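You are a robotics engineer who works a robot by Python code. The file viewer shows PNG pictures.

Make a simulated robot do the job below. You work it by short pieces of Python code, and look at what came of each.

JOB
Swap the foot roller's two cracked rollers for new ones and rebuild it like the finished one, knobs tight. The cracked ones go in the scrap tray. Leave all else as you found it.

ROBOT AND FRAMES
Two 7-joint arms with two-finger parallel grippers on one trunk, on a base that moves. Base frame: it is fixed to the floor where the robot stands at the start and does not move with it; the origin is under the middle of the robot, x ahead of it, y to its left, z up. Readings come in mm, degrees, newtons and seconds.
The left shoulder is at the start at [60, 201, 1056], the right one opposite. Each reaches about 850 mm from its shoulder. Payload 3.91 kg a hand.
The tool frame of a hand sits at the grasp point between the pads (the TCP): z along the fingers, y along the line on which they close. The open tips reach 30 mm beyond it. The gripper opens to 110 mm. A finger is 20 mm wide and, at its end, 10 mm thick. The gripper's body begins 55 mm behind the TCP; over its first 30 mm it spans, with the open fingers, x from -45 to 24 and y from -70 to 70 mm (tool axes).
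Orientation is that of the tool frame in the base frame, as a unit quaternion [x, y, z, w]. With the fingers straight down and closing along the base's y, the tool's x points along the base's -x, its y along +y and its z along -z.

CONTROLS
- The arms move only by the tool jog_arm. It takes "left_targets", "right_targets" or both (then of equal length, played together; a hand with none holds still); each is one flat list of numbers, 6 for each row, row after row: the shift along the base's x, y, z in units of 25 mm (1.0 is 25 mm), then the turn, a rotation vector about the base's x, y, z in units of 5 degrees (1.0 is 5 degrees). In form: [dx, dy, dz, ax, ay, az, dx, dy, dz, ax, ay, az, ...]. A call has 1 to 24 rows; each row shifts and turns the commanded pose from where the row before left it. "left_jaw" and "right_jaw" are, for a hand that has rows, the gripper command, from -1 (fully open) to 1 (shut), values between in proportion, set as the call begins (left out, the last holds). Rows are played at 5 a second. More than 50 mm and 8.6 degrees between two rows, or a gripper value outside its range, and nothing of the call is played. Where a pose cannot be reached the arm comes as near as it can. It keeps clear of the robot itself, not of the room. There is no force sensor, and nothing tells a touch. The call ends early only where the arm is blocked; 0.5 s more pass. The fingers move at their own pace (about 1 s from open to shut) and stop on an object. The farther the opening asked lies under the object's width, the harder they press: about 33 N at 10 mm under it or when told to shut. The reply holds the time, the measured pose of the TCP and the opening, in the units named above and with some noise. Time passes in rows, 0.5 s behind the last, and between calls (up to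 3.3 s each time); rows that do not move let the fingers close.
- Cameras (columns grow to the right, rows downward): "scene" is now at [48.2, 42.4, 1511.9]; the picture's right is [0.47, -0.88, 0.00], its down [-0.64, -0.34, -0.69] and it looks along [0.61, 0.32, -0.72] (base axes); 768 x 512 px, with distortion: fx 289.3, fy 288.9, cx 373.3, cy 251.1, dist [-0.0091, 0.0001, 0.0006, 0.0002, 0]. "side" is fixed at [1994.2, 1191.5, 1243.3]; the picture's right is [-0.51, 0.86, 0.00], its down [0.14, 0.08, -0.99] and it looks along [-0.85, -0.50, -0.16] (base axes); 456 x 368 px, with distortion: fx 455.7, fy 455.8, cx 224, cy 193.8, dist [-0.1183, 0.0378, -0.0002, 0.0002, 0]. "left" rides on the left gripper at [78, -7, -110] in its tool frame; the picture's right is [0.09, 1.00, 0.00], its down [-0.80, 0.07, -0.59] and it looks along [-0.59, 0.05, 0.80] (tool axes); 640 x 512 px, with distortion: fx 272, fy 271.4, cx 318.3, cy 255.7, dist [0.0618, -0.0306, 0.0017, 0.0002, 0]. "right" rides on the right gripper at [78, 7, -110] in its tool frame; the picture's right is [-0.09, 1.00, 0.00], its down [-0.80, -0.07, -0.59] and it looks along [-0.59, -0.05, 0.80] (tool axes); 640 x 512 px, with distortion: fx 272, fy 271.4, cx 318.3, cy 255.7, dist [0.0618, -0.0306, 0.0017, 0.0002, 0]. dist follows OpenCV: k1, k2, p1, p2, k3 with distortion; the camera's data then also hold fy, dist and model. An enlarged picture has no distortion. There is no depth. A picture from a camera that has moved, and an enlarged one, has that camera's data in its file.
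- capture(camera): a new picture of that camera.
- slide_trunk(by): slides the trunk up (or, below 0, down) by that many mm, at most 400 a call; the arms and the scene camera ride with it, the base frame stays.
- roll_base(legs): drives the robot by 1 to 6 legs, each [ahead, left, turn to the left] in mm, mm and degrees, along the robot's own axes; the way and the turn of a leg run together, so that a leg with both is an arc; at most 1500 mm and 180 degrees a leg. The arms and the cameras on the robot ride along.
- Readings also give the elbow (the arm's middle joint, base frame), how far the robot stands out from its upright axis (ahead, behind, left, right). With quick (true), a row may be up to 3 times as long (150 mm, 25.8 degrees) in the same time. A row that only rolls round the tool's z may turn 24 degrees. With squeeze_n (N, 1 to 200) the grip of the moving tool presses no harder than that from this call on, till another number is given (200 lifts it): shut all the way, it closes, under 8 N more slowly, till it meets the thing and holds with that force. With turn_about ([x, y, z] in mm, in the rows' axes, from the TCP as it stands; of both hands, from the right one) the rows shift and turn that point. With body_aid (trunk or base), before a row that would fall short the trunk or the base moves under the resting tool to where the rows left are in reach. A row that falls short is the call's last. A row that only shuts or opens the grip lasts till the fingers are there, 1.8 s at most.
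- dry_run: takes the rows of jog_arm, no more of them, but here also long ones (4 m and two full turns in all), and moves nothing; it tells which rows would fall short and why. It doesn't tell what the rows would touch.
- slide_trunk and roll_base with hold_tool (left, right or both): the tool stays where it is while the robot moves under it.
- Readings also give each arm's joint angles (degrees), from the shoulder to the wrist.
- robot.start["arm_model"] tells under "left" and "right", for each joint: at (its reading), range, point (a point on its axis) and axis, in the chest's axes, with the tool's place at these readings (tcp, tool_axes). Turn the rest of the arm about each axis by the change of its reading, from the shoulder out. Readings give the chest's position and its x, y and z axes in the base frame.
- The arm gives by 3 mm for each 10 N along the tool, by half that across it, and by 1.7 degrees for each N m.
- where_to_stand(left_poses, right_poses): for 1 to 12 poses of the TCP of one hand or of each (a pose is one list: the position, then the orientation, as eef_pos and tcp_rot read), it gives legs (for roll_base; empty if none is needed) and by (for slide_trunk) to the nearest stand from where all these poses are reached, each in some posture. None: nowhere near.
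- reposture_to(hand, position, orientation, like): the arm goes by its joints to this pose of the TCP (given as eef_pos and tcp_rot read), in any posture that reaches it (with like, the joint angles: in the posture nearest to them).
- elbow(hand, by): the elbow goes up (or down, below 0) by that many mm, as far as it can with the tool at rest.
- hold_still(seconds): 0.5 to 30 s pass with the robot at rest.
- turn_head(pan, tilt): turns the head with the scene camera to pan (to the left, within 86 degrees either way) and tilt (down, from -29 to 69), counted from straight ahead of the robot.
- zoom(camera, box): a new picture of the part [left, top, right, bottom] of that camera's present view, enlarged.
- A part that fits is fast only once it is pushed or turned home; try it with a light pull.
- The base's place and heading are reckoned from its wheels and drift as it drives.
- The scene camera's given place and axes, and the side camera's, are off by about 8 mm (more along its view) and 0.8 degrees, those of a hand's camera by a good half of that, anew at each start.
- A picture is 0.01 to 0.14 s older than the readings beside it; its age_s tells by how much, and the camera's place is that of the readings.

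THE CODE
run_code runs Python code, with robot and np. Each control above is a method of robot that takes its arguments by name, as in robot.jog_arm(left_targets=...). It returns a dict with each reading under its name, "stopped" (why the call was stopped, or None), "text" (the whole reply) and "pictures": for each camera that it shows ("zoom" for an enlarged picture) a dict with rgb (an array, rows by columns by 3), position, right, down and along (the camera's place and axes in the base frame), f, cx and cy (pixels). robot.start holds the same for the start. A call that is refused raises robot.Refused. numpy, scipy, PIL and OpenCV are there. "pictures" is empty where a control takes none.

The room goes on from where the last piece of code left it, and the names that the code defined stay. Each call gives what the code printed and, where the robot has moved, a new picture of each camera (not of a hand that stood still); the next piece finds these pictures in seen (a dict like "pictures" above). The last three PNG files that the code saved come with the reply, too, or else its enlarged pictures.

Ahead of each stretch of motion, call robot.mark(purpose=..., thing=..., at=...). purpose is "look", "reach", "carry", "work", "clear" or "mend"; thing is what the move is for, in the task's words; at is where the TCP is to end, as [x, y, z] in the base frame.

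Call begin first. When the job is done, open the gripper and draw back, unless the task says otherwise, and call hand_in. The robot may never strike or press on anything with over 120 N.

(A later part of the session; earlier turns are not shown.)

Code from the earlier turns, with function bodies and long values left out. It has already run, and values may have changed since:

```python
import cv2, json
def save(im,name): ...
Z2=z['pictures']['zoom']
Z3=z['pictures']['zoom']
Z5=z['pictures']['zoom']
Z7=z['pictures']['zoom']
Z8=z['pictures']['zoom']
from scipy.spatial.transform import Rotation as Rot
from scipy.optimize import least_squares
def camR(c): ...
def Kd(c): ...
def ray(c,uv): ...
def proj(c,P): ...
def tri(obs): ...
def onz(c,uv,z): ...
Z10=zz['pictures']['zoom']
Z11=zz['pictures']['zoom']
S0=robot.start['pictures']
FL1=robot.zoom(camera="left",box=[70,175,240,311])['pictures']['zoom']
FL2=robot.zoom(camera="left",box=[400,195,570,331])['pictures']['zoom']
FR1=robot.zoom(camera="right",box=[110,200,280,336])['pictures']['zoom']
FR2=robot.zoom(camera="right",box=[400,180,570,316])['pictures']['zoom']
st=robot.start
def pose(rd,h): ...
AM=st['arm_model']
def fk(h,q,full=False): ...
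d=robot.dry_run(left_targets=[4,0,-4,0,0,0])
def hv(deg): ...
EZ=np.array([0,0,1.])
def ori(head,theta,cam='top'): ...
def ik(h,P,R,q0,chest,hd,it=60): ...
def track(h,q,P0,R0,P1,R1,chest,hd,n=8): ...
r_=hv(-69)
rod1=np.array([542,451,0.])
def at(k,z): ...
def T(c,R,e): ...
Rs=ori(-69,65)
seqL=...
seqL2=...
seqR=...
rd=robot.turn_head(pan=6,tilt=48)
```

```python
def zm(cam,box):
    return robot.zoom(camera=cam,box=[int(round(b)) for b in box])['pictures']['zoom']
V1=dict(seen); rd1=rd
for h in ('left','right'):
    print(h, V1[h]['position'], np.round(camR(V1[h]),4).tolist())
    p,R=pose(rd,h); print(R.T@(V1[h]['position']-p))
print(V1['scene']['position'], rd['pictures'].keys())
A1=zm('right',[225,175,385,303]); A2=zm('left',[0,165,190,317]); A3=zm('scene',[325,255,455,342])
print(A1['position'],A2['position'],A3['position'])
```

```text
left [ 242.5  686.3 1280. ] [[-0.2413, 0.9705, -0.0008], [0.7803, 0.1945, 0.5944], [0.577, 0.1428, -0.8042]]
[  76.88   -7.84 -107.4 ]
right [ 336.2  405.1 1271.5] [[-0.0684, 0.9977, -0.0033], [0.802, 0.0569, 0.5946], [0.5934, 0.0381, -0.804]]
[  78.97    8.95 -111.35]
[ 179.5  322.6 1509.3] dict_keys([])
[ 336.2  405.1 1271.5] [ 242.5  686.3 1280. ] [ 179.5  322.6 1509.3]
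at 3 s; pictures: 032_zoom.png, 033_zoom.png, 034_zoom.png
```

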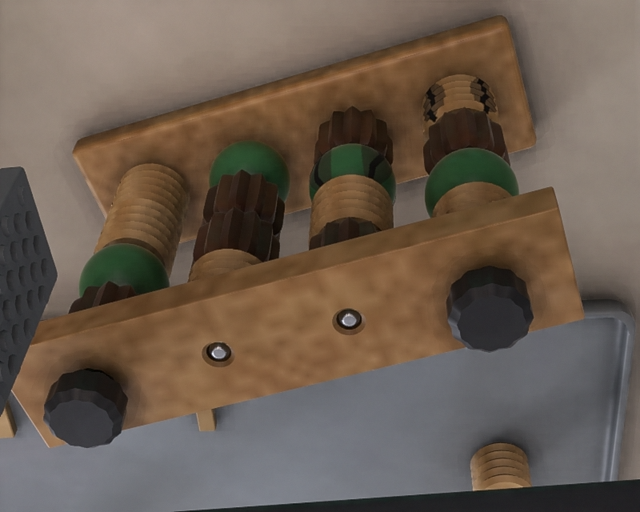

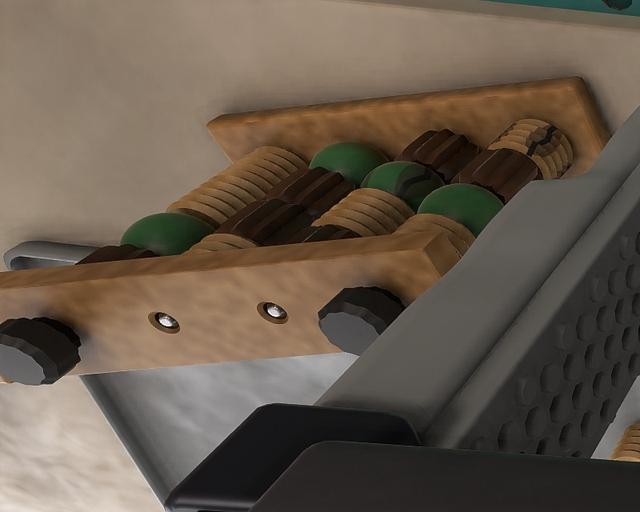

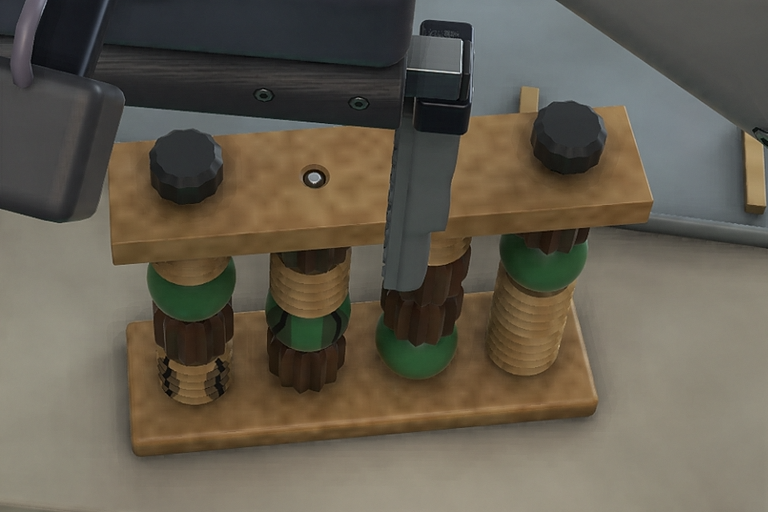

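```python
# nominal mounts (camera axes in tool frame)
def nomR(h):
    s=1 if h=='left' else -1
    al=np.array([-0.5911,0.0517*s,0.805]);al/=np.linalg.norm(al)
    rt=np.array([0.0872*s,0.9962,0]);rt-=al*(al@rt);rt/=np.linalg.norm(rt)
    return np.array([rt,np.cross(al,rt),al])
NR={h:nomR(h) for h in('left','right')}; NT={'left':np.array([78,-7,-110.]),'right':np.array([78,7,-110.])}
def pin(c,Q): return np.array([c['f']*Q[0]/Q[2]+c['cx'],c.get('fy',c['f'])*Q[1]/Q[2]+c['cy']])
def und(c,uv):
    if 'dist' not in c: return np.array(uv,float)
    K,d=Kd(c); return cv2.undistortPoints(np.array([[uv]],float),K,d,P=K)[0,0]
def mp(name,g):
    s,m,w,zp,th,zr,zk,z0,hr=g
    D={'r2':(s,0,zr),'r3':(2*s,0,zr),'k1':(0,0,zk),'k4':(3*s,0,zk),
       'FLt':(-m,-w,zp),'FLb':(-m,-w,zp-th),'BLt':(-m,w,zp),'BLb':(-m,w,zp-th),
       'FRt':(3*s+m,-w,zp),'FRb':(3*s+m,-w,zp-th),'BRt':(3*s+m,w,zp),'BRb':(3*s+m,w,zp-th),
       'b1':(0,0,z0+2.5*hr),'b2':(s,0,z0+1.5*hr),'b3':(2*s,0,z0+.5*hr),'b4':(3*s,0,z0+2.5*hr)}
    return np.array(D[name],float)
def w3(fr,p): return np.array([fr[0],fr[1],0])+hv(fr[2])*p[0]+hv(fr[2]+90)*p[1]+EZ*p[2]
# view: (camera, pose id, stand, picture, {name:uv})
VIEWS=[('right','R1',1,A1,dict(r2=(349,320),r3=(219,352),k1=(490,318),k4=(83,416),FLt=(558,209),FLb=(553,187),BLt=(583,317),BRt=(48,446),b1=(472,194),b2=(352,187),b3=(249,181),b4=(124,287))),
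('left','L1',1,A2,dict(r2=(274,311),r3=(166,321),FLt=(424,251),FLb=(440,231))),
('scene','S1',1,A3,dict(r2=(314,178),k1=(185,158),k4=(570,129),FLt=(111,245),FLb=(113,264),FRt=(653,202),FRb=(648,221),BRt=(625,107),b1=(191,278),b3=(416,339),b4=(543,249))),
('scene','S0',0,Z10,dict(r2=(291,181),r3=(396,191),k1=(183,141),k4=(502,171),FLt=(111,198),FLb=(114,221),BLt=(136,133),FRt=(564,239),FRb=(559,263),BRt=(570,173),b1=(199,267),b2=(302,324),b3=(398,377),b4=(497,299))),
('side','D',0,Z3,dict(BRt=(72,88),BRb=(73,107),BLt=(357,96),BLb=(356,115),FLt=(362,83),FRt=(87,77),k4=(119,55),k1=(319,59),b1=(318,175),b2=(251,214),b3=(185,254),b4=(120,169))),
('left','L0',0,Z7,dict(b1=(464,314),b2=(339,281),b3=(228,252),b4=(101,385),FLt=(554,389),FLb=(550,357))),
('right','R0',0,Z8,dict(FLt=(535,298),FLb=(503,274),k1=(474,397),b1=(328,267))),
('scene','S0',0,S0['scene'],dict(TLF=(247.5,259),TRF=(557,350),TLB=(320.5,175.5))),
('scene','S1',1,V1['scene'],dict(TLF=(248.5,331.5))),
('left','L0',0,S0['left'],dict(TLF=(489,231),TRF=(26,247))),
('left','L1',1,V1['left'],dict(TLF=(321,184))),
('right','R1',1,V1['right'],dict(TLF=(511,147))),
('side','D',0,Z5,dict(TLF=(449,186))),
('scene','S0',0,Z10,dict(NR=(350,81))),('side','D',0,Z3,dict(NR=(223,339))),
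('scene','S0',0,Z2,dict(NB=(687,169))),('side','D',0,Z11,dict(NB=(116,222))),
('scene','S0',0,Z10,dict(SL1f=(583,222),SL1n=(552,285))),('side','D',0,Z11,dict(SL1f=(379,206),SL1n=(424,180))),('scene','S1',1,A3,dict(SL1f=(530,88))),('right','R1',1,A1,dict(SL1f=(207,431))),
]
FREE=dict(TLF=[432,737,783],TRF=[570,-230,783],TLB=[965,810,783],NR=[775,504,818],NB=[890,238,800],SL1f=[760,330,794],SL1n=[700,322,794])
TIPS={'left':[(FL1,(539,69),(1,-1)),(FL1,(556,195),(-1,-1)),(FL2,(129,69),(1,1)),(FL2,(86,183),(-1,1))],
      'right':[(FR1,(446,65),(1,-1)),(FR1,(478,169),(-1,-1)),(FR2,(105,74),(1,1)),(FR2,(87,184),(-1,1))]}
cams=['left','right','scene','side']; pids=sorted(set(v[1] for v in VIEWS)); fn=list(FREE)
def unpack(x):
    i=0;o={}
    for k,n in [('fr',3),('g',9),('odo',3),('cam',24),('pose',6*len(pids)),('free',3*len(fn)),('hw',1)]:
        o[k]=x[i:i+n];i+=n
    return o
def camQ(c,dc,P,dp=np.zeros(6)):
    Q=camR(c)@(P-c['position'])
    Q=Rot.from_rotvec(np.radians(dp[3:])).apply(Q-dp[:3])
    return Rot.from_rotvec(np.radians(dc[3:])).apply(Q-dc[:3])
def resid(x,show=False):
    o=unpack(x);r=[];C=o['cam'].reshape(4,6);PP=o['pose'].reshape(-1,6);F=o['free'].reshape(-1,3)
    for cam,pid,stand,c,obs in VIEWS:
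        for n,uv in obs.items():
            P=F[fn.index(n)] if n in FREE else w3(o['fr'],mp(n,o['g']))
            if stand==0:
                P=Rot.from_euler('z',o['odo'][2],degrees=True).apply(P-[122,303,0])+[122+o['odo'][0],303+o['odo'][1],0]
            e=pin(c,camQ(c,C[cams.index(cam)],P,PP[pids.index(pid)]))-und(c,uv)
            sg=1.0 if 'dist' in c else 1.5
            r+=list(e/sg)
            if show and np.linalg.norm(e)>2.5: print(pid,n,e)
    for h in TIPS:
        dc=C[cams.index(h)]
        for c,uv,(sx,sy) in TIPS[h]:
            Q=NR[h]@(np.array([sx*o['hw'][0],55*sy,30])-NT[h]);Q=Rot.from_rotvec(np.radians(dc[3:])).apply(Q-dc[:3])
            e=pin(c,Q)-uv; r+=list(e/2.5)
            if show: print(h,'tip',e)
    r+=list((C/np.array([[3,3,8,.4,.4,.4]]*2+[[5,5,12,.6,.6,.6]]*2)).ravel())
    r+=list((PP/np.array([1.1,1.1,1.1,.08,.08,.08])).ravel())
    r+=list(o['odo']/[5,5,.4]); r+=[(F[0,2]-F[1,2])/.5,(F[0,2]-F[2,2])/.5]
    return np.array(r)
x0=np.r_[542,451,-69,51,28,25,952,15,950,974,797,33,0,0,0,np.zeros(24+6*len(pids)),np.ravel(list(FREE.values())),9.5]
sol=least_squares(resid,x0,loss='soft_l1');o=unpack(sol.x);resid(sol.x,True)
sd=unpack(np.sqrt(np.diag(np.linalg.inv(sol.jac.T@sol.jac))))
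for k in ('fr','g','odo','hw'):print(k,o[k],sd[k])
print(o['cam'].reshape(4,6));print(sd['cam'].reshape(4,6));print(dict(zip(fn,o['free'].reshape(-1,3))))
CAM={c:o['cam'].reshape(4,6)[i].copy() for i,c in enumerate(cams)}
```

```text
L1 FLb [ 3.03 -0.02]
S0 FRt [-2.07  1.6 ]
D k4 [-0.28  3.6 ]
D k1 [-0.51  4.27]
R0 b1 [-2.69  0.49]
L1 TLF [-0.51  3.23]
left tip [-0.17  1.78]
left tip [ 0.21 -0.21]
left tip [-0.06 -0.81]
left tip [-0.66 -0.28]
right tip [-0.82 -0.04]
right tip [ 0.5 -0.9]
right tip [-0.71 -0.78]
right tip [1.28 1.  ]
fr [556.56 454.19 -69.52] [2.05 1.22 0.2 ]
g [ 51.95  31.55  24.19 945.86  14.89 945.26 965.05 793.58  33.97] [0.37 0.3  0.33 2.31 0.47 2.4  2.25 3.4  0.45]
odo [-0.49 -1.15  0.04] [1.75 2.38 0.18]
hw [9.56] [0.16]
[[-1.81 -2.11 14.16  0.4   0.26  0.58]
 [-5.13 -0.67 -0.84 -0.13  0.11 -0.6 ]
 [-0.56  2.94 -4.81 -0.62 -0.86  0.21]
 [-0.34  1.01 23.15  0.25 -0.   -0.33]]
[[ 0.59  0.71  0.46  0.26  0.19  0.14]
 [ 0.59  0.66  0.59  0.22  0.18  0.14]
 [ 2.37  2.82  3.    0.23  0.18  0.16]
 [ 4.5   4.84 13.48  0.21  0.18  0.19]]
{'TLF': array([447.8 , 735.28, 778.03]), 'TRF': array([ 587.26, -242.58,  777.99]), 'TLB': array([1011.04,  818.13,  778.03]), 'NR': array([794.05, 504.56, 818.12]), 'NB': array([898.64, 235.08, 801.67]), 'SL1f': array([772.63, 328.67, 791.5 ]), 'SL1n': array([713.85, 321.37, 791.39])}
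at 3 s; pictures: none, as the robot has not moved
```

```python
FR=o['fr'].copy(); G=o['g'].copy()
CP={h:np.mean([pose(rd,h)[0],np.array({'left':[317.5,703.4,1173.2],'right':[415.2,407.5,1159.1]}[h])],0) for h in('left','right')}
CR={h:ori(8.8,0,'u') for h in('left','right')}
LOG=[]; LAST={'rd':rd}
def rv(R): return Rot.from_matrix(R).as_rotvec()
def lerp(A,B,s): return (A[0]+(B[0]-A[0])*s, Rot.from_rotvec(rv(B[1]@A[1].T)*s).as_matrix()@A[1])
def dense(wps,blend=30):
    """wps: (P,R[,speed mm/row for the leg that ends here[,blend]])"""
    W=[(np.array(w[0],float),w[1]) for w in wps]; sp=[w[2] if len(w)>2 and w[2] else 42 for w in wps]
    bl=[w[3] if len(w)>3 else blend for w in wps]
    out=[(W[0],sp[1])];prev=W[0]
    for i in range(1,len(W)):
        L0=np.linalg.norm(W[i][0]-W[i-1][0])
        if i<len(W)-1 and bl[i]>0:
            L1=np.linalg.norm(W[i+1][0]-W[i][0])
            a=lerp(W[i],W[i-1],min(.5,bl[i]/max(L0,1e-6)));b=lerp(W[i],W[i+1],min(.5,bl[i]/max(L1,1e-6)))
            out+=[(lerp(prev,a,s),sp[i]) for s in np.linspace(0,1,41)[1:]]
            out+=[(lerp(lerp(a,W[i],s),lerp(W[i],b,s),s),sp[i]+(sp[i+1]-sp[i])*s) for s in np.linspace(0,1,21)[1:]];prev=b
        else:
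            out+=[(lerp(prev,W[i],s),sp[i]) for s in np.linspace(0,1,41)[1:]];prev=W[i]
    return out
def plan(h,wps,n=None,blend=30,wmax=7.8,start=None):
    st_=start or (CP[h],CR[h])
    D=dense([st_]+list(wps),blend);t=[0]
    for (A,_),(B,s) in zip(D[:-1],D[1:]):
        t.append(t[-1]+max(np.linalg.norm(B[0]-A[0])/s,np.degrees(np.linalg.norm(rv(B[1]@A[1].T)))/wmax,1e-6))
    t=np.array(t);N=n or max(1,int(np.ceil(t[-1]+(1.0 if t[-1]>1.2 else 0))))
    w=np.ones(N)
    if N>=3: w[0]=w[-1]=.5
    s=np.cumsum(w)/w.sum()*t[-1];res=[]
    for x in s:
        j=min(max(np.searchsorted(t,x),1),len(t)-1)
        res.append(lerp(D[j-1][0],D[j][0],min(1,(x-t[j-1])/(t[j]-t[j-1]))))
    return res
def rows(st_,poses):
    out=[];A=st_
    for B in poses:
        out+=list((B[0]-A[0])/25)+list(np.degrees(rv(B[1]@A[1].T))/5);A=B
    return [float(round(v,5)) for v in out]
def jaw(g): return float(np.clip(1-g/55,-1,1))
def report(rd,hs):
    for h in hs:
        p,R=pose(rd,h)
        print(h,'t',rd['t'],'pos',p,'dpos',p-CP[h],'drot',np.degrees(rv(R@CR[h].T)),'gap',rd[h+'_finger_gap'],'q',np.round(rd[h+'_joint angles']).astype(int),'elb',np.round(rd[h+'_elbow']).astype(int),'chest z',rd['chest position'][2])
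def play(L=None,R=None,lg=None,rg=None,**kw):
    PS={h:p for h,p in(('left',L),('right',R)) if p is not None};N=max(len(p) for p in PS.values())
    PS={h:list(p)+[p[-1]]*(N-len(p)) for h,p in PS.items()}
    nch=int(np.ceil(N/24));sz=int(np.ceil(N/nch))
    for k in range(0,N,sz):
        a=dict(kw)
        for h,p in PS.items():
            a[h+'_targets']=rows((CP[h],CR[h]),p[k:k+sz]);g=lg if h=='left' else rg
            if g is not None: a[h+'_jaw']=jaw(g)
        rd=robot.jog_arm(**a);LAST['rd']=rd
        for h,p in PS.items(): CP[h],CR[h]=p[k:k+sz][-1][0].copy(),p[k:k+sz][-1][1].copy()
        LOG.append(({h:(CP[h].copy(),CR[h].copy()) for h in CP},{k_:v for k_,v in rd.items() if k_!='pictures'}))
        if rd['stopped']:
            print('STOPPED',rd['text']);report(rd,PS);raise RuntimeError('stopped')
    report(rd,PS);return rd
def still(h,n=1): return [(CP[h].copy(),CR[h].copy())]*n
def dry(h,poses):
    return robot.dry_run(**{h+'_targets':rows((CP[h],CR[h]),poses)})['text']
def F(u,v,z): return w3(FR,(u,v,z))
def mark(p,thing,at): robot.mark(purpose=p,thing=thing,at=[float(round(x,1)) for x in at])
# gripper point cloud for clearance checks
def boxpts(lo,hi,st=7):
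    ax=[np.linspace(l,h,max(2,int((h-l)/st)+2)) for l,h in zip(lo,hi)]
    P=np.array(np.meshgrid(*ax)).reshape(3,-1).T
    return P[((P==lo)|(P==hi)).any(1)]
def cylpts(r,z0,z1): return np.array([[r*np.cos(a),r*np.sin(a),z] for a in np.linspace(0,2*np.pi,36,endpoint=False) for z in np.linspace(z0,z1,10)])
def gparts(h,g):
    f=np.vstack([boxpts((-10,g/2,3),(10,g/2+10,30),4),boxpts((-10,g/2,-45),(10,g/2+15,3),5),boxpts((-14,g/2+2,-60),(14,g/2+19,-45))])
    Rc=NR[h];cam=boxpts((-19,-19,-24),(19,19,3))@Rc+NT[h]
    return dict(fing=np.vstack([f,f*[1,-1,1]]),body=boxpts((-45,-70,-105),(24,70,-55),5),cam=np.vstack([cam,boxpts((35,-10,-150),(70,10,-125))]),wrist=np.vstack([cylpts(46,-160,-105),cylpts(58,-255,-160)]))
def gcloud(h,g,P,R): return np.vstack(list(gparts(h,g).values()))@R.T+P
from scipy.spatial import cKDTree
s_=G[0];hd=FR[2]
RholdL=ori(hd,35,'u');PholdL=T(F(s_,0,938.4),RholdL,18)
Pk4=F(3*s_,0,980)
tr=cKDTree(gcloud('left',48,PholdL,RholdL))
print('sweep clearance',[round(tr.query(gcloud('right',45,Pk4,ori(a,0)))[0].min()) for a in range(0,360,20)])
Rk0=ori(50,0)
pR=plan('right',[(Pk4+[0,0,55],Rk0)]);pL=plan('left',[(PholdL+[0,0,55]-RholdL[:,2]*10,RholdL)],n=len(pR))
print(len(pR),dry('left',pL),dry('right',pR))
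print('path clearance',[round(cKDTree(gcloud('left',90,*a)).query(gcloud('right',80,*b))[0].min()) for a,b in zip(pL,pR)])
print(np.degrees(rv(Rk0@CR['right'].T)))
```

```text
sweep clearance [30, 40, 37, 41, 49, 42, 42, 44, 42, 37, 40, 30, 29, 36, 53, 54, 37, 29]
19 every row is in reach every row is in reach
path clearance [161, 147, 136, 129, 114, 93, 76, 67, 65, 60, 63, 70, 75, 78, 70, 63, 55, 47, 42]
[  -0.    -0.  -138.8]
at 3 s; pictures: scene, side
```

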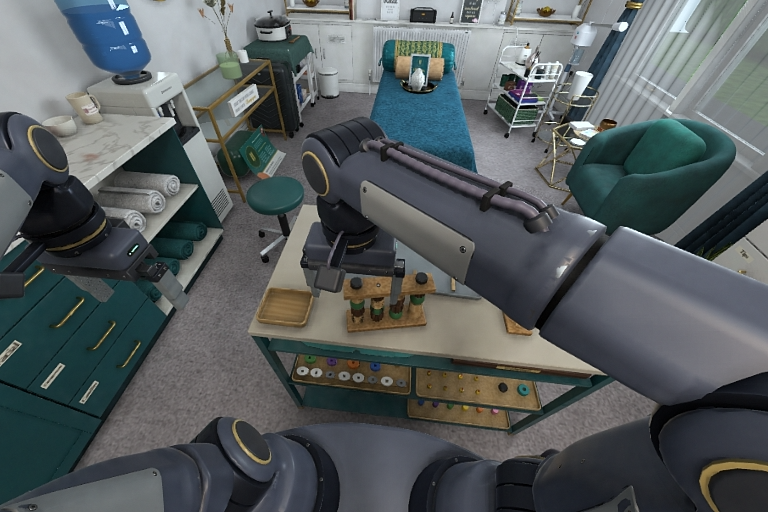

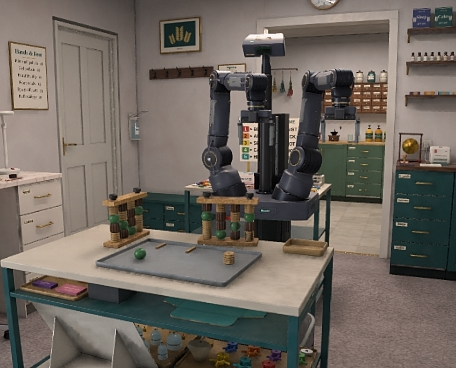

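```python
mark("reach","foot roller's top plate (left hand) and right knob (right hand)",PholdL)
rd=play(L=pL,R=pR,lg=72,rg=48)
```

```text
left t 8.4 pos [ 568.6  419.2 1014.4] dpos [-0.51 -1.37 -1.94] drot [-0.11 -0.07 -0.05] gap 72.1 q [ 21  31  44 106 -14  41 -53] elb [ 289  692 1305] chest z 1054.7
right t 8.4 pos [ 613.1  307.8 1035.8] dpos [ 2.03 -0.4   0.8 ] drot [-0.15  0.06  0.05] gap 48.4 q [-61  50 -64  85  24  72 138] elb [ 316  268 1339] chest z 1054.7
at 8 s; pictures: scene, right, left, side
```

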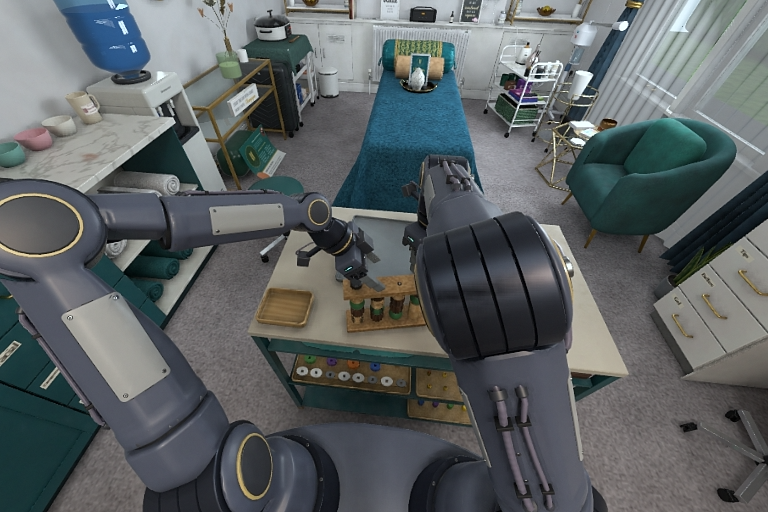

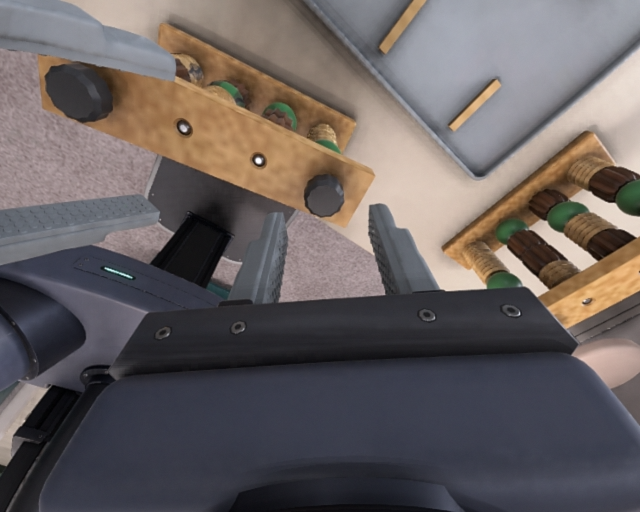

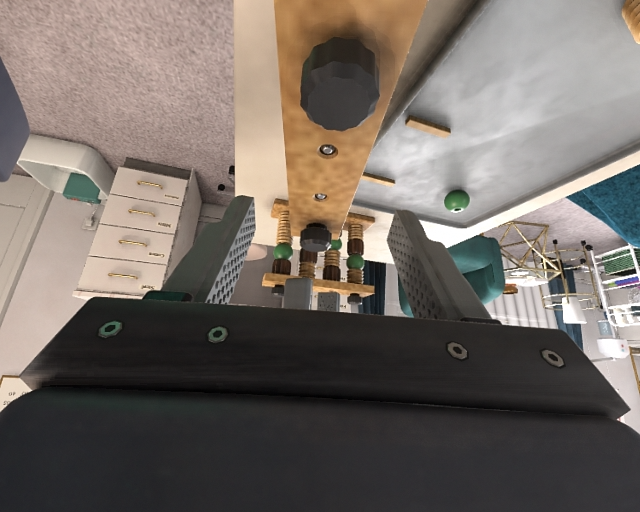

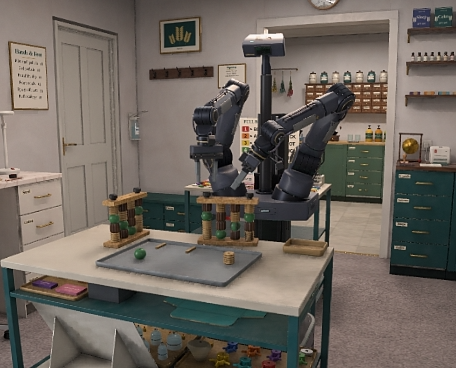

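```python
def hcam(h,pic,P=None,R=None):
    P=CP[h] if P is None else P;R=CR[h] if R is None else R
    dc=CAM[h];Rc=Rot.from_rotvec(np.radians(dc[3:])).as_matrix()@NR[h]@R.T
    c=dict(pic);c['position']=P+R@(NT[h]+NR[h].T@dc[:3]);c['right'],c['down'],c['along']=Rc
    c['P']=P.copy();c['R']=R.copy();c['h']=h
    return c
def fcam(name,pic):
    dc=CAM[name];R0=camR(pic);c=dict(pic);c['position']=pic['position']+R0.T@dc[:3]
    c['right'],c['down'],c['along']=Rot.from_rotvec(np.radians(dc[3:])).as_matrix()@R0;return c
def hz(h,box): return hcam(h,zm(h,box))
def circ(c,r,n=48,ax=None): return np.array([c+r*hv(a) for a in np.linspace(0,360,n+1)])
def overlay(c,pts=(),lines=(),name='ov.png',col=(255,0,0)):
    im=np.ascontiguousarray(c['rgb']).copy()
    for P in pts:
        u=proj(c,P)[0];cv2.drawMarker(im,(int(round(u[0])),int(round(u[1]))),col,cv2.MARKER_CROSS,9,1)
    for Ln in lines:
        u=proj(c,Ln);cv2.polylines(im,[np.round(u*16).astype(np.int32)],False,col,1,cv2.LINE_AA,4)
    save(im,name);return im
def modelov(c,name):
    pts=[w3(FR,mp(n,G)) for n in('r2','r3','k1','k4')]
    top=np.array([w3(FR,mp(n,G)) for n in('FLt','FRt','BRt','BLt','FLt')])
    return overlay(c,pts,[top,circ(pts[2],13.5),circ(pts[3],13.5)],name)
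V2=dict(seen)
B1=hz('right',[160,90,390,274]);B2=hz('left',[210,20,500,252]);B3=hz('right',[20,10,250,194])
for c,n in((B1,'a.png'),(B2,'b.png'),(B3,'c.png')): modelov(c,n);print({k:proj(c,w3(FR,mp(k,G)))[0].round(1) for k in('r2','r3','k1','k4')})
```

```text
{'r2': array([61. , 91.1]), 'r3': array([271.4, 181.2]), 'k1': array([-244.4,   -3.1]), 'k4': array([458. , 290.4])}
{'r2': array([262.9, 274.8]), 'r3': array([246.9, 379.9]), 'k1': array([289.3, 159.2]), 'k4': array([234. , 488.5])}
{'r2': array([454., 320.]), 'r3': array([657.5, 407.1]), 'k1': array([158.8, 228.9]), 'k4': array([838. , 512.7])}
at 8 s; pictures: a.png, b.png, c.png
```

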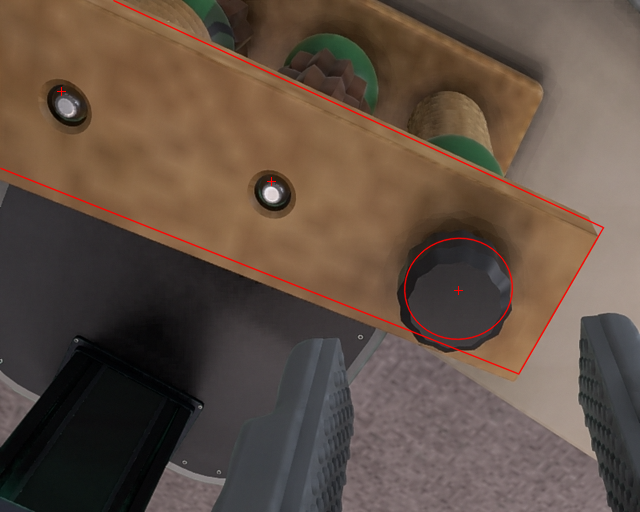

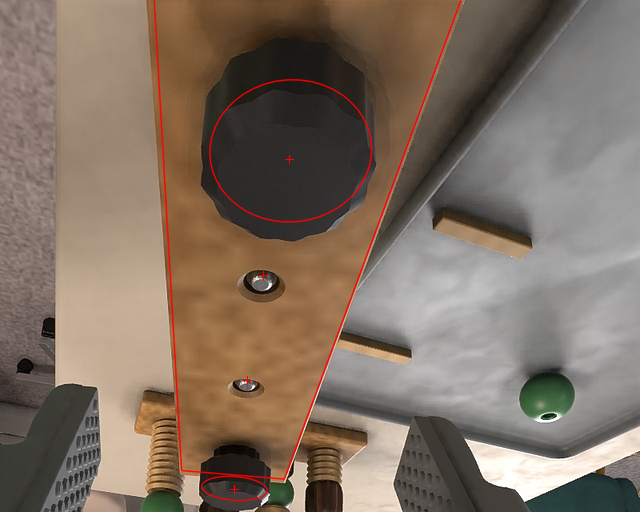

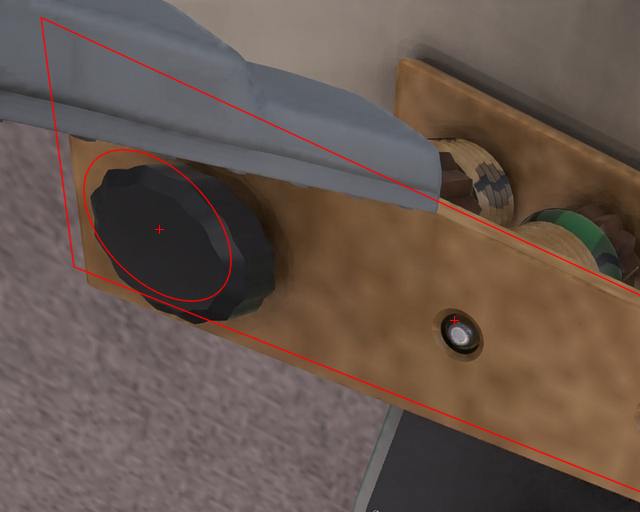

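```python
R88=ori(8.8,0,'u')
def asview(h,pic,P,R):
    c=dict(pic);c['position']=P+R@NT[h];c['right'],c['down'],c['along']=NR[h]@R.T;return c
for i,v in enumerate(VIEWS):
    if v[1]=='R1': VIEWS[i]=(v[0],v[1],v[2],asview('right',v[3],np.array([415.3,407.9,1159.55]),R88),v[4])
    if v[1]=='L1': VIEWS[i]=(v[0],v[1],v[2],asview('left',v[3],np.array([317.4,704.55,1172.9]),R88),v[4])
def addview(pid,c,obs): VIEWS.append((c['h'],pid,1,asview(c['h'],c,c['P'],c['R']),obs))
addview('R2',B1,dict(r2=(66,105),r3=(272,194),k4=(455,307),BRt=(598,235),FRt=(517,380),b3=(331,81)))
addview('L2',B2,dict(r2=(262,282),r3=(246,384),k1=(289,170),k4=(234,497),FRt=(179,475),BRt=(287,486),NB=(547,397),SL1n=(437,221),SL1f=(527,251)))
addview('R2',B3,dict(FLt=(88,284)))
def BA(show=True):
    global pids,fn,o,CAM,HOFF
    pids=sorted(set(v[1] for v in VIEWS)); fn=list(FREE)
    sz=[('fr',3),('g',9),('odo',3),('cam',24),('pose',6*len(pids)),('free',3*len(fn)),('hw',1),('hoff',6)]
    def unp(x):
        i=0;o={}
        for k,n in sz: o[k]=x[i:i+n];i+=n
        return o
    sig=np.array([[1.1]*3+[.08]*3 if (p[0] in 'SD' or p in('L0','R0')) else [.6]*3+[.1]*3 for p in pids])
    U=[{n:und(v[3],uv) for n,uv in v[4].items()} for v in VIEWS];CRs=[camR(v[3]) for v in VIEWS]
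    def res(x,show=False):
        o=unp(x);r=[];C=o['cam'].reshape(4,6);PP=o['pose'].reshape(-1,6);Fp=o['free'].reshape(-1,3);H=o['hoff'].reshape(2,3)
        for (cam,pid,stand,c,obs),u,Rc in zip(VIEWS,U,CRs):
            P=np.array([Fp[fn.index(n)] if n in FREE else w3(o['fr'],mp(n,o['g'])) for n in obs])
            if stand==0: P=Rot.from_euler('z',o['odo'][2],degrees=True).apply(P-[122,303,0])+[122+o['odo'][0],303+o['odo'][1],0]
            elif cam in('left','right'): P=P-H[cams.index(cam)]
            dp=PP[pids.index(pid)];dc=C[cams.index(cam)]
            Q=(P-c['position'])@Rc.T;Q=Rot.from_rotvec(np.radians(dp[3:])).apply(Q-dp[:3]);Q=Rot.from_rotvec(np.radians(dc[3:])).apply(Q-dc[:3])
            e=pin(c,Q.T).T-np.array(list(u.values()));r+=list((e/(1.0 if 'dist' in c else 1.5)).ravel())
            if show:
                for n,ee in zip(obs,e):
                    if np.linalg.norm(ee)>3: print(pid,n,ee)
        for h in TIPS:
            dc=C[cams.index(h)]
            for t in TIPS[h]:
                c,uv,(sx,sy)=t[:3];g=t[3] if len(t)>3 else 110
                Q=NR[h]@(np.array([sx*o['hw'][0],g/2*sy,30])-NT[h]);Q=Rot.from_rotvec(np.radians(dc[3:])).apply(Q-dc[:3])
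                e=pin(c,Q)-uv; r+=list(e/2.5)
                if show and np.linalg.norm(e)>3: print(h,'tip',e)
        r+=list((C/np.array([[3,3,8,.4,.4,.4]]*2+[[5,5,12,.6,.6,.6]]*2)).ravel());r+=list((PP/sig).ravel())
        r+=list(o['odo']/[5,5,.4]); r+=[(Fp[0,2]-Fp[1,2])/.5,(Fp[0,2]-Fp[2,2])/.5];r+=list((H/1.0).ravel())
        return np.array(r)
    x0=np.r_[o['fr'],o['g'],o['odo'],o['cam'],np.zeros(6*len(pids)),np.ravel(list(FREE.values())),9.5,np.zeros(6)]
    sol=least_squares(res,x0,loss='soft_l1');o=unp(sol.x);res(sol.x,show)
    sd=unp(np.sqrt(np.diag(np.linalg.inv(sol.jac.T@sol.jac))))
    for k in ('fr','g','hoff'):print(k,o[k],sd[k])
    print(o['cam'].reshape(4,6))
    for n,p in zip(fn,o['free'].reshape(-1,3)): FREE[n]=p.copy()
    print(FREE);print({p:v.round(1) for p,v in zip(pids,o['pose'].reshape(-1,6)) if p[0] in 'LR'})
    CAM={c:o['cam'].reshape(4,6)[i].copy() for i,c in enumerate(cams)};HOFF=dict(zip(('left','right'),o['hoff'].reshape(2,3)))
BA()
FR=o['fr'].copy();G=o['g'].copy()
for c in (B1,B2):
    c=hcam(c['h'],c)
    for n,uv in VIEWS[-3 if c['h']=='right' else -2][4].items():
        if n in('r2','r3','k1','k4'):
            P=w3(FR,mp(n,G));print(c['h'],n,onz(c,uv,P[2]-HOFF[c['h']][2]),P-HOFF[c['h']])
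```

```text
D k1 [-0.58  3.66]
L1 TLF [-1.    3.16]
R2 k4 [ 0.75 -6.14]
R2 b3 [-0.41  6.73]
L2 BRt [-3.3  -2.91]
fr [555.25 453.14 -69.49] [0.99 1.2  0.15]
g [ 51.68  31.34  24.18 946.83  14.71 946.22 966.32 794.89  33.94] [0.19 0.23 0.23 1.37 0.45 1.39 1.35 1.98 0.4 ]
hoff [-0.37 -1.36 -2.02  0.68  0.85  0.65] [0.91 1.39 1.45 0.98 1.18 1.03]
[[-2.14 -2.44 14.45  0.51  0.16  0.58]
 [-4.67 -0.97 -1.51 -0.01  0.24 -0.52]
 [ 0.27  1.54 -2.61 -0.49 -0.81  0.22]
 [ 0.01  1.33 31.15  0.21  0.01 -0.26]]
{'TLF': array([447.12, 733.32, 779.91]), 'TRF': array([ 585.83, -240.05,  779.86]), 'TLB': array([1005.52,  814.43,  779.91]), 'NR': array([791.34, 503.39, 819.21]), 'NB': array([895.5 , 235.  , 802.64]), 'SL1f': array([770.14, 328.37, 792.48]), 'SL1n': array([711.71, 321.36, 792.25])}
{'L0': array([ 0.2, -0.4, -0.2, -0. , -0. ,  0. ]), 'L1': array([ 0. ,  0.1,  0.1,  0. , -0. , -0. ]), 'L2': array([-0.4, -0.2,  0.3, -0. ,  0. , -0. ]), 'R0': array([ 0. ,  0.7, -0.3,  0. , -0. , -0. ]), 'R1': array([ 0. , -0.1, -0. , -0.1, -0.1,  0.1]), 'R2': array([ 0.1, -0.1, -0.5,  0. ,  0.1, -0. ])}
right r2 [572.7  403.45 945.57] [572.68 403.88 945.57]
right r3 [590.4  354.99 945.57] [590.79 355.48 945.57]
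right k4 [607.53 305.78 965.67] [608.9  307.07 965.67]
left r2 [574.29 406.05 948.24] [573.73 406.09 948.24]
left r3 [591.94 358.65 948.24] [591.84 357.69 948.24]
left k1 [556.1  454.76 968.34] [555.62 454.5  968.34]
left k4 [612.01 306.85 968.34] [609.95 309.29 968.34]
at 8 s; pictures: none, as the robot has not moved
```

```python
s_=G[0];hd=FR[2]
RholdL=ori(hd,35,'u');PholdL=T([574.0,406.1,941.4],RholdL,18)
Pk4=np.array([608.3,306.6,980.5])
mark("reach","top plate (left hand) and right knob (right hand)",Pk4)
pL=plan('left',[(PholdL,RholdL,18)],n=5);pR=plan('right',[(Pk4,Rk0,18)],n=5)
rd=play(L=pL,R=pR)
C1=hz('right',[240,160,420,304]);C2=hz('left',[200,120,440,312]);C3=zm('side',[185,160,275,235])
modelov(C1,'a.png');modelov(C2,'b.png');save(C3['rgb'],'c.png')
```

```text
left t 9.8 pos [569.7 416.1 954.4] dpos [-0.68  0.33 -1.74] drot [-0.19 -0.06 -0.26] gap 72.1 q [ 20  37  39 109 -18  32 -54] elb [ 322  694 1282] chest z 1054.5
right t 9.8 pos [606.2 307.8 981.7] dpos [-2.1  1.2  1.2] drot [-0.05  0.1   0.16] gap 48.4 q [-60  53 -62  91  28  64 135] elb [ 325  282 1328] chest z 1054.5
at 10 s; pictures: scene, right, left, side, a.png, b.png, c.png
```

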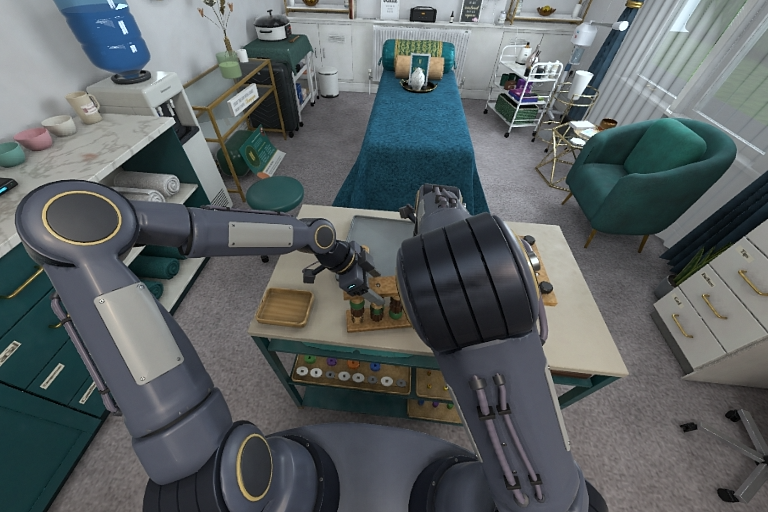

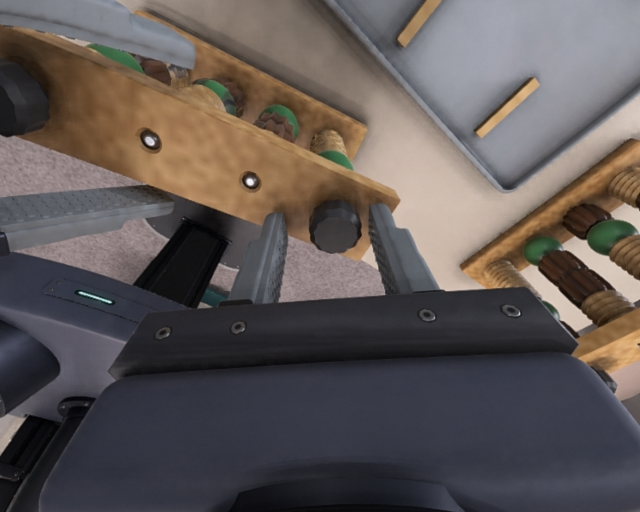

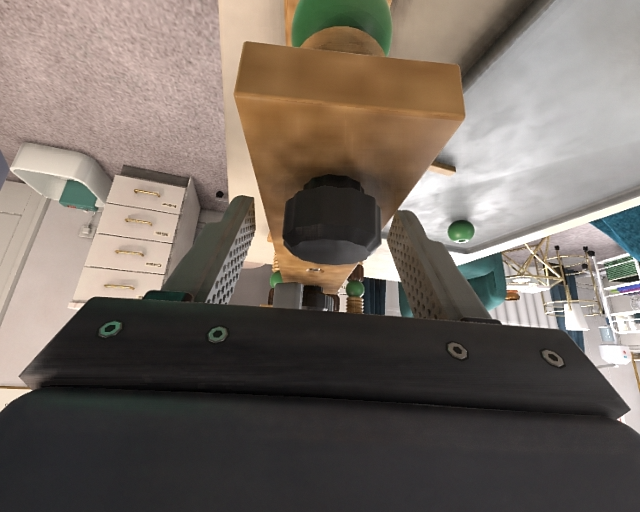

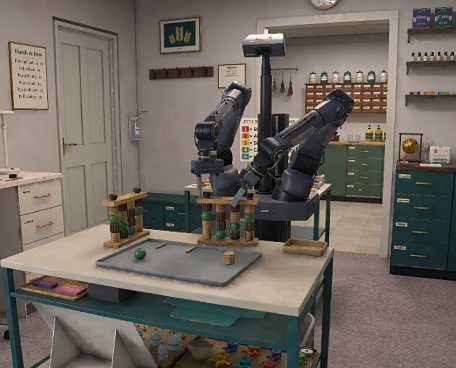

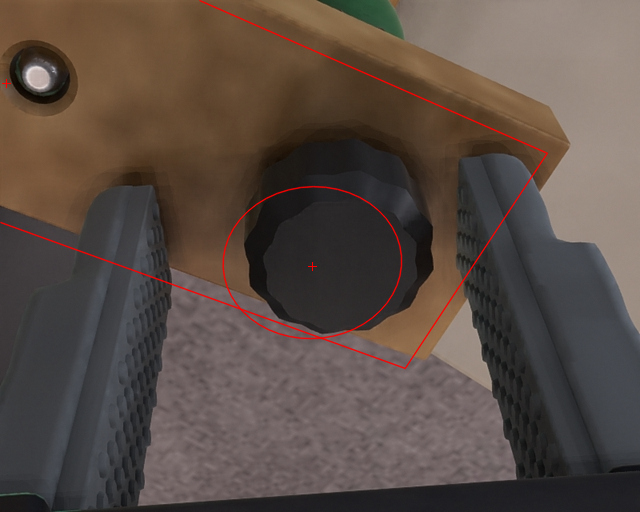

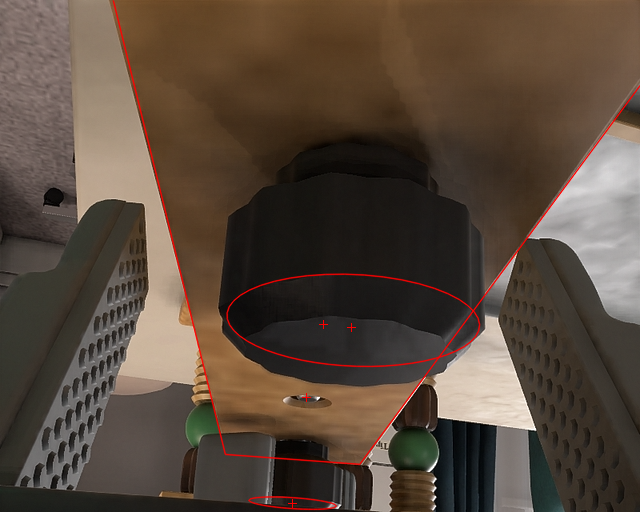

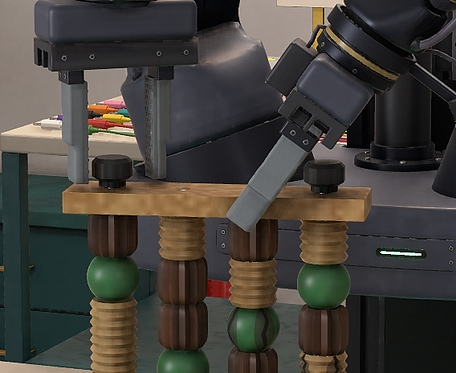

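```python
def fkw(rd,h,chest=None,axes=None):
    A=np.array(rd['chest axes']).T if axes is None else axes;c=np.array(rd['chest position']) if chest is None else chest
    p,R,pts,_=fk(h,rd[h+'_joint angles'],True);return A@p+c,A@R,A@pts[3]+c
Ab=Rot.from_euler('z',8.85,degrees=True).as_matrix()
for (cm,r_),V in zip([({'left':(np.array([317.4,704.55,1172.9]),R88),'right':(np.array([415.3,407.9,1159.55]),R88)},rd1)]+LOG,[V1,V2,seen]):
    print('chest',r_['chest position'],r_['robot x, y, heading'])
    for h in('left','right'):
        p,R,e=fkw(r_,h,np.array([125,304.5,1055.]),Ab)
        print(h,'read',np.array(r_[h+'_eef_pos'])-cm[h][0],'fk',p-cm[h][0],'cam',V[h]['position']-cm[h][1]@NT[h]-cm[h][0],'elb',np.array(r_[h+'_elbow'])-e,'rot fk',np.degrees(rv(R@cm[h][1].T)),'cam rot',np.degrees(rv(camR(V[h]).T@NR[h]@cm[h][1].T)))
print(rd['pictures'].keys())
for h in ('left','right'): print(rd['pictures'][h]['position'] if h in rd['pictures'] else None,seen[h]['position'],robot.capture(camera=h)['pictures'][h]['position'])
print(rd['text'])
```

```text
chest [126.1, 305.4, 1056.2] [122.5, 303.4, 8.8]
left read [-0.1   1.15 -0.3 ] fk [-2.23 -0.45 -0.47] cam [ 1.11  0.6  -2.9 ] elb [ 1.02 -0.75 -1.43] rot fk [ 0.03 -0.02 -0.  ] cam rot [-0.02 -0.09  0.16]
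right read [0.1  0.4  0.45] fk [-2.12 -1.18  0.35] cam [-0.95  2.22  1.95] elb [ 2.08  0.67 -1.2 ] rot fk [ 0.   -0.02  0.18] cam rot [-0.18 -0.1   0.12]
chest [127.4, 305.4, 1054.7] [122.5, 303.4, 8.8]
left read [-0.51 -1.37 -1.94] fk [-3.12 -2.38 -0.54] cam [-0.73 -1.49 -2.6 ] elb [ 0.05  0.37 -1.85] rot fk [ 0.06 -0.18 -0.05] cam rot [-0.25 -0.02 -0.13]
right read [ 2.03 -0.4   0.8 ] fk [-0.95 -0.95  2.17] cam [ 1.33 -0.25  1.9 ] elb [ 0.01  1.19 -0.18] rot fk [ 0.03 -0.05  0.09] cam rot [-0.13  0.19 -0.04]
chest [127.5, 305.4, 1054.5] [122.5, 303.4, 8.8]
left read [-0.68  0.33 -1.74] fk [-2.7  -0.24  0.34] cam [ 0.67  2.05 -2.51] elb [ 1.88 -2.06 -2.18] rot fk [ 0.02 -0.29 -0.23] cam rot [-0.09 -0.11 -0.12]
right read [-2.1  1.2  1.2] fk [-4.89  0.92  3.14] cam [-2.5   2.45  1.2 ] elb [ 0.57 -0.63  1.4 ] rot fk [0.08 0.06 0.03] cam rot [-0.09  0.23  0.04]
dict_keys([])
None [520.  534.3 999. ] [520.  534.3 999. ]
None [ 661.3  364.3 1091.7] [ 661.3  364.3 1091.7]
t: 9.8
left_eef_pos: [569.7, 416.1, 954.4]
left_tcp_rot: [0.545, 0.782, -0.173, 0.248]
left_finger_gap: 72.1
left_joint angles: [19.6, 37.4, 38.8, 108.6, -18.3, 32.0, -54.0]
left_elbow: [321.5, 694.3, 1282.1]
right_eef_pos: [606.2, 307.8, 981.7]
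right_tcp_rot: [0.906, 0.424, -0.001, 0.0]
right_finger_gap: 48.4
right_joint angles: [-60.0, 53.0, -61.5, 91.4, 28.0, 63.8, 135.0]
right_elbow: [325.4, 281.8, 1328.0]
left joints allow a turn about the tool's z of: [150.0, -290.0]
right joints allow a turn about the tool's z of: [60.0, -360.0]
trunk travel left (down, up): [-500.0, 90.0]
robot x, y, heading: [122.5, 303.4, 8.8]
stands out: [565.0, 287.0, 436.0, 296.0]
chest position: [127.5, 305.4, 1054.5]
chest axes: [[0.9881, 0.1539, -0.0021], [-0.1539, 0.9881, -0.0007], [0.0019, 0.001, 1.0]]
head pan, tilt: [6.0, 48.0]
at 10 s; pictures: none, as the robot has not moved
```

```python
def mpose(h,rd=None):
    rd=rd or LAST[h];p,R=pose(rd,h);pf,Rf,_=fkw(rd,h)
    u,s,vt=np.linalg.svd(R+Rf);return p,u@vt
LAST['left']=LAST['right']=rd
def hz(h,box):
    return hcam(h,zm(h,box),*mpose(h))
src={'R1':rd1,'L1':rd1,'R2':LOG[0][1],'L2':LOG[0][1]}
for i,v in enumerate(VIEWS):
    if v[1] in src: VIEWS[i]=(v[0],v[1],v[2],asview(v[0],v[3],*mpose(v[0],src[v[1]])),v[4])
    if v[1] in('L0','R0'): VIEWS[i]=(v[0],v[1],v[2],asview(v[0],v[3],*mpose(v[0],st)),v[4])
    if v[1]=='R2' and 'k4' in v[4]: v[4].pop('b3');v[4]['k4']=(454,304)
C1=hcam('right',C1,*mpose('right'));C2=hcam('left',C2,*mpose('left'));C2n=hcam('left',seen['left'],*mpose('left'))
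addview('R3',C1,dict(r3=(36,76),k4=(341,268),BRt=(570,143),FRt=(427,359)))
addview('R3',hcam('right',seen['right'],*mpose('right')),dict(r2=(149.5,140)))
addview('L3',C2n,dict(FLt=(234.5,95),BLt=(465.5,117),FLb=(244,41),BLb=(459.5,65),NB=(461,231)))
addview('L3',C2,dict(r3=(306,397)))
TIPS['right']+=[(C1,(152,186),(1,-1),48.4),(C1,(171,272),(-1,-1),48.4),(C1,(459,158),(1,1),48.4),(C1,(457,253),(-1,1),48.4)]
TIPS['left']+=[(C2,(144,204),(1,-1),72.1),(C2,(148,288),(-1,-1),72.1),(C2,(526,238),(1,1),72.1),(C2,(497,317),(-1,1),72.1)]
BA();FR=o['fr'].copy();G=o['g'].copy()
C1=hcam('right',C1,*mpose('right'));C2n=hcam('left',C2n,*mpose('left'))
k4=onz(C1,(341,268),G[6]-HOFF['right'][2]);print('k4',k4,w3(FR,mp('k4',G))-HOFF['right'],'tcp',C1['P'],'in tool',C1['R'].T@(k4-C1['P']))
print('plate centre in left tool',C2n['R'].T@(w3(FR,(G[0],0,G[3]-7.4))-HOFF['left']-C2n['P']))
im=overlay(C1,[k4],[circ(k4,13),circ(k4-[0,0,3],15),circ(k4-[0,0,14],15)],'a.png')
```

```text
R1 k4 [-1.44  2.73]
D k1 [-0.5   3.35]
R0 k1 [3.14 1.2 ]
L1 TLF [-1.5   2.86]
L2 BRt [-3.12 -3.35]
R3 k4 [-0.78 -9.94]
left tip [-4.82  0.08]
right tip [ 2.68 11.88]
right tip [-1.24  6.7 ]
fr [555.81 452.19 -69.54] [0.81 0.83 0.14]
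g [ 52.02  31.43  24.23 944.94  14.86 944.26 964.78 792.23  34.1 ] [0.17 0.21 0.17 0.97 0.26 1.   1.   1.53 0.39]
hoff [-0.09 -0.14 -0.75  0.17  0.14  0.11] [0.79 0.83 0.95 0.79 0.82 0.8 ]
[[-1.94 -2.06 14.39  0.43  0.24  0.5 ]
 [-4.58 -0.47 -1.11 -0.13  0.29 -0.64]
 [ 0.96  2.13 -5.31 -0.48 -0.84  0.19]
 [-0.34  1.47 21.6   0.27  0.02 -0.29]]
{'TLF': array([447.2 , 733.8 , 777.03]), 'TRF': array([ 586.01, -245.74,  777.  ]), 'TLB': array([1008.67,  815.16,  777.03]), 'NR': array([792.99, 502.45, 816.77]), 'NB': array([897.71, 232.49, 800.2 ]), 'SL1f': array([771.78, 326.49, 789.8 ]), 'SL1n': array([713.15, 319.54, 789.53])}
{'L0': array([-0.1,  0.3, -0.1,  0. ,  0. ,  0. ]), 'L1': array([-0.1, -0.3,  0. , -0. ,  0. , -0. ]), 'L2': array([-0.3, -0.3,  0.7, -0. ,  0. , -0. ]), 'L3': array([ 0.5,  0.3, -1. ,  0. , -0.1,  0. ]), 'R0': array([ 0.2,  0.1, -0.6,  0. , -0. ,  0. ]), 'R1': array([-0.3, -0. , -0.2, -0.1,  0. ,  0. ]), 'R2': array([ 0. , -0.2, -0.1, -0. ,  0. , -0. ]), 'R3': array([-0.1, -0.2, -0.1, -0. ,  0. , -0. ])}
k4 [609.02 304.18 964.67] [610.19 305.82 964.67] tcp [606.2 307.8 981.7] in tool [-0.94  4.52 17.02]
plate centre in left tool [-1.57 -0.24 20.8 ]
at 10 s; pictures: a.png
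```

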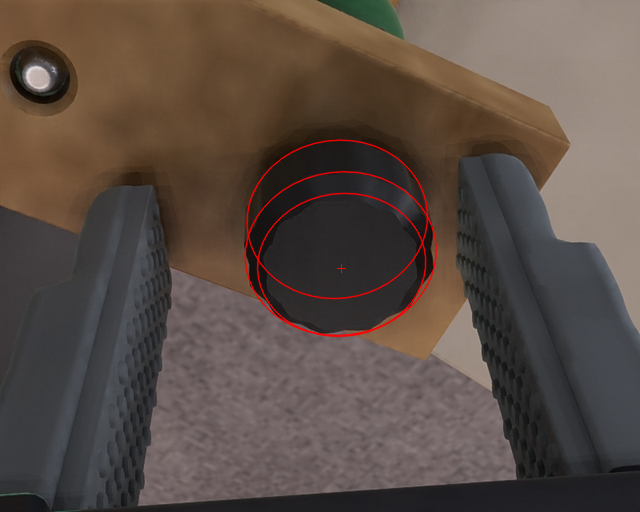

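```python
_play=play
def play(L=None,R=None,lg=None,rg=None,**kw):
    try: rd=_play(L,R,lg,rg,**kw)
    finally: LAST['left']=LAST['right']=LAST['rd']
    return rd
mark("reach","top plate (left hand) and right knob (right hand)",[609.8,305.3,980.5])
rd=play(L=still('left',4),R=plan('right',[(CP['right']+[3.6,-2.5,-1.2],CR['right'])],n=2),lg=0,rg=40)
C4=hz('right',[240,160,420,304])
print(C4['P'],onz(C4,(318,268),967))
overlay(C4,[C4['P']*[1,1,0]+[0,0,967]],[circ(C4['P']*[1,1,0]+[0,0,967],12.5),circ(C4['P']*[1,1,0]+[0,0,964],15)],'a.png');
```

```text
left t 11.3 pos [569.8 417.1 956.4] dpos [-0.58  1.33  0.26] drot [-0.08  0.17 -0.15] gap 49.6 q [ 20  37  39 108 -18  32 -54] elb [ 322  694 1282] chest z 1054.5
right t 11.3 pos [611.8 304.3 980.7] dpos [-0.1  0.2  1.4] drot [-0.05  0.1   0.16] gap 40.0 q [-59  53 -61  91  28  64 134] elb [ 332  282 1324] chest z 1054.5
[611.8 304.3 980.7] [613.5 304.8 967. ]
at 11 s; pictures: scene, right, left, side, a.png
```

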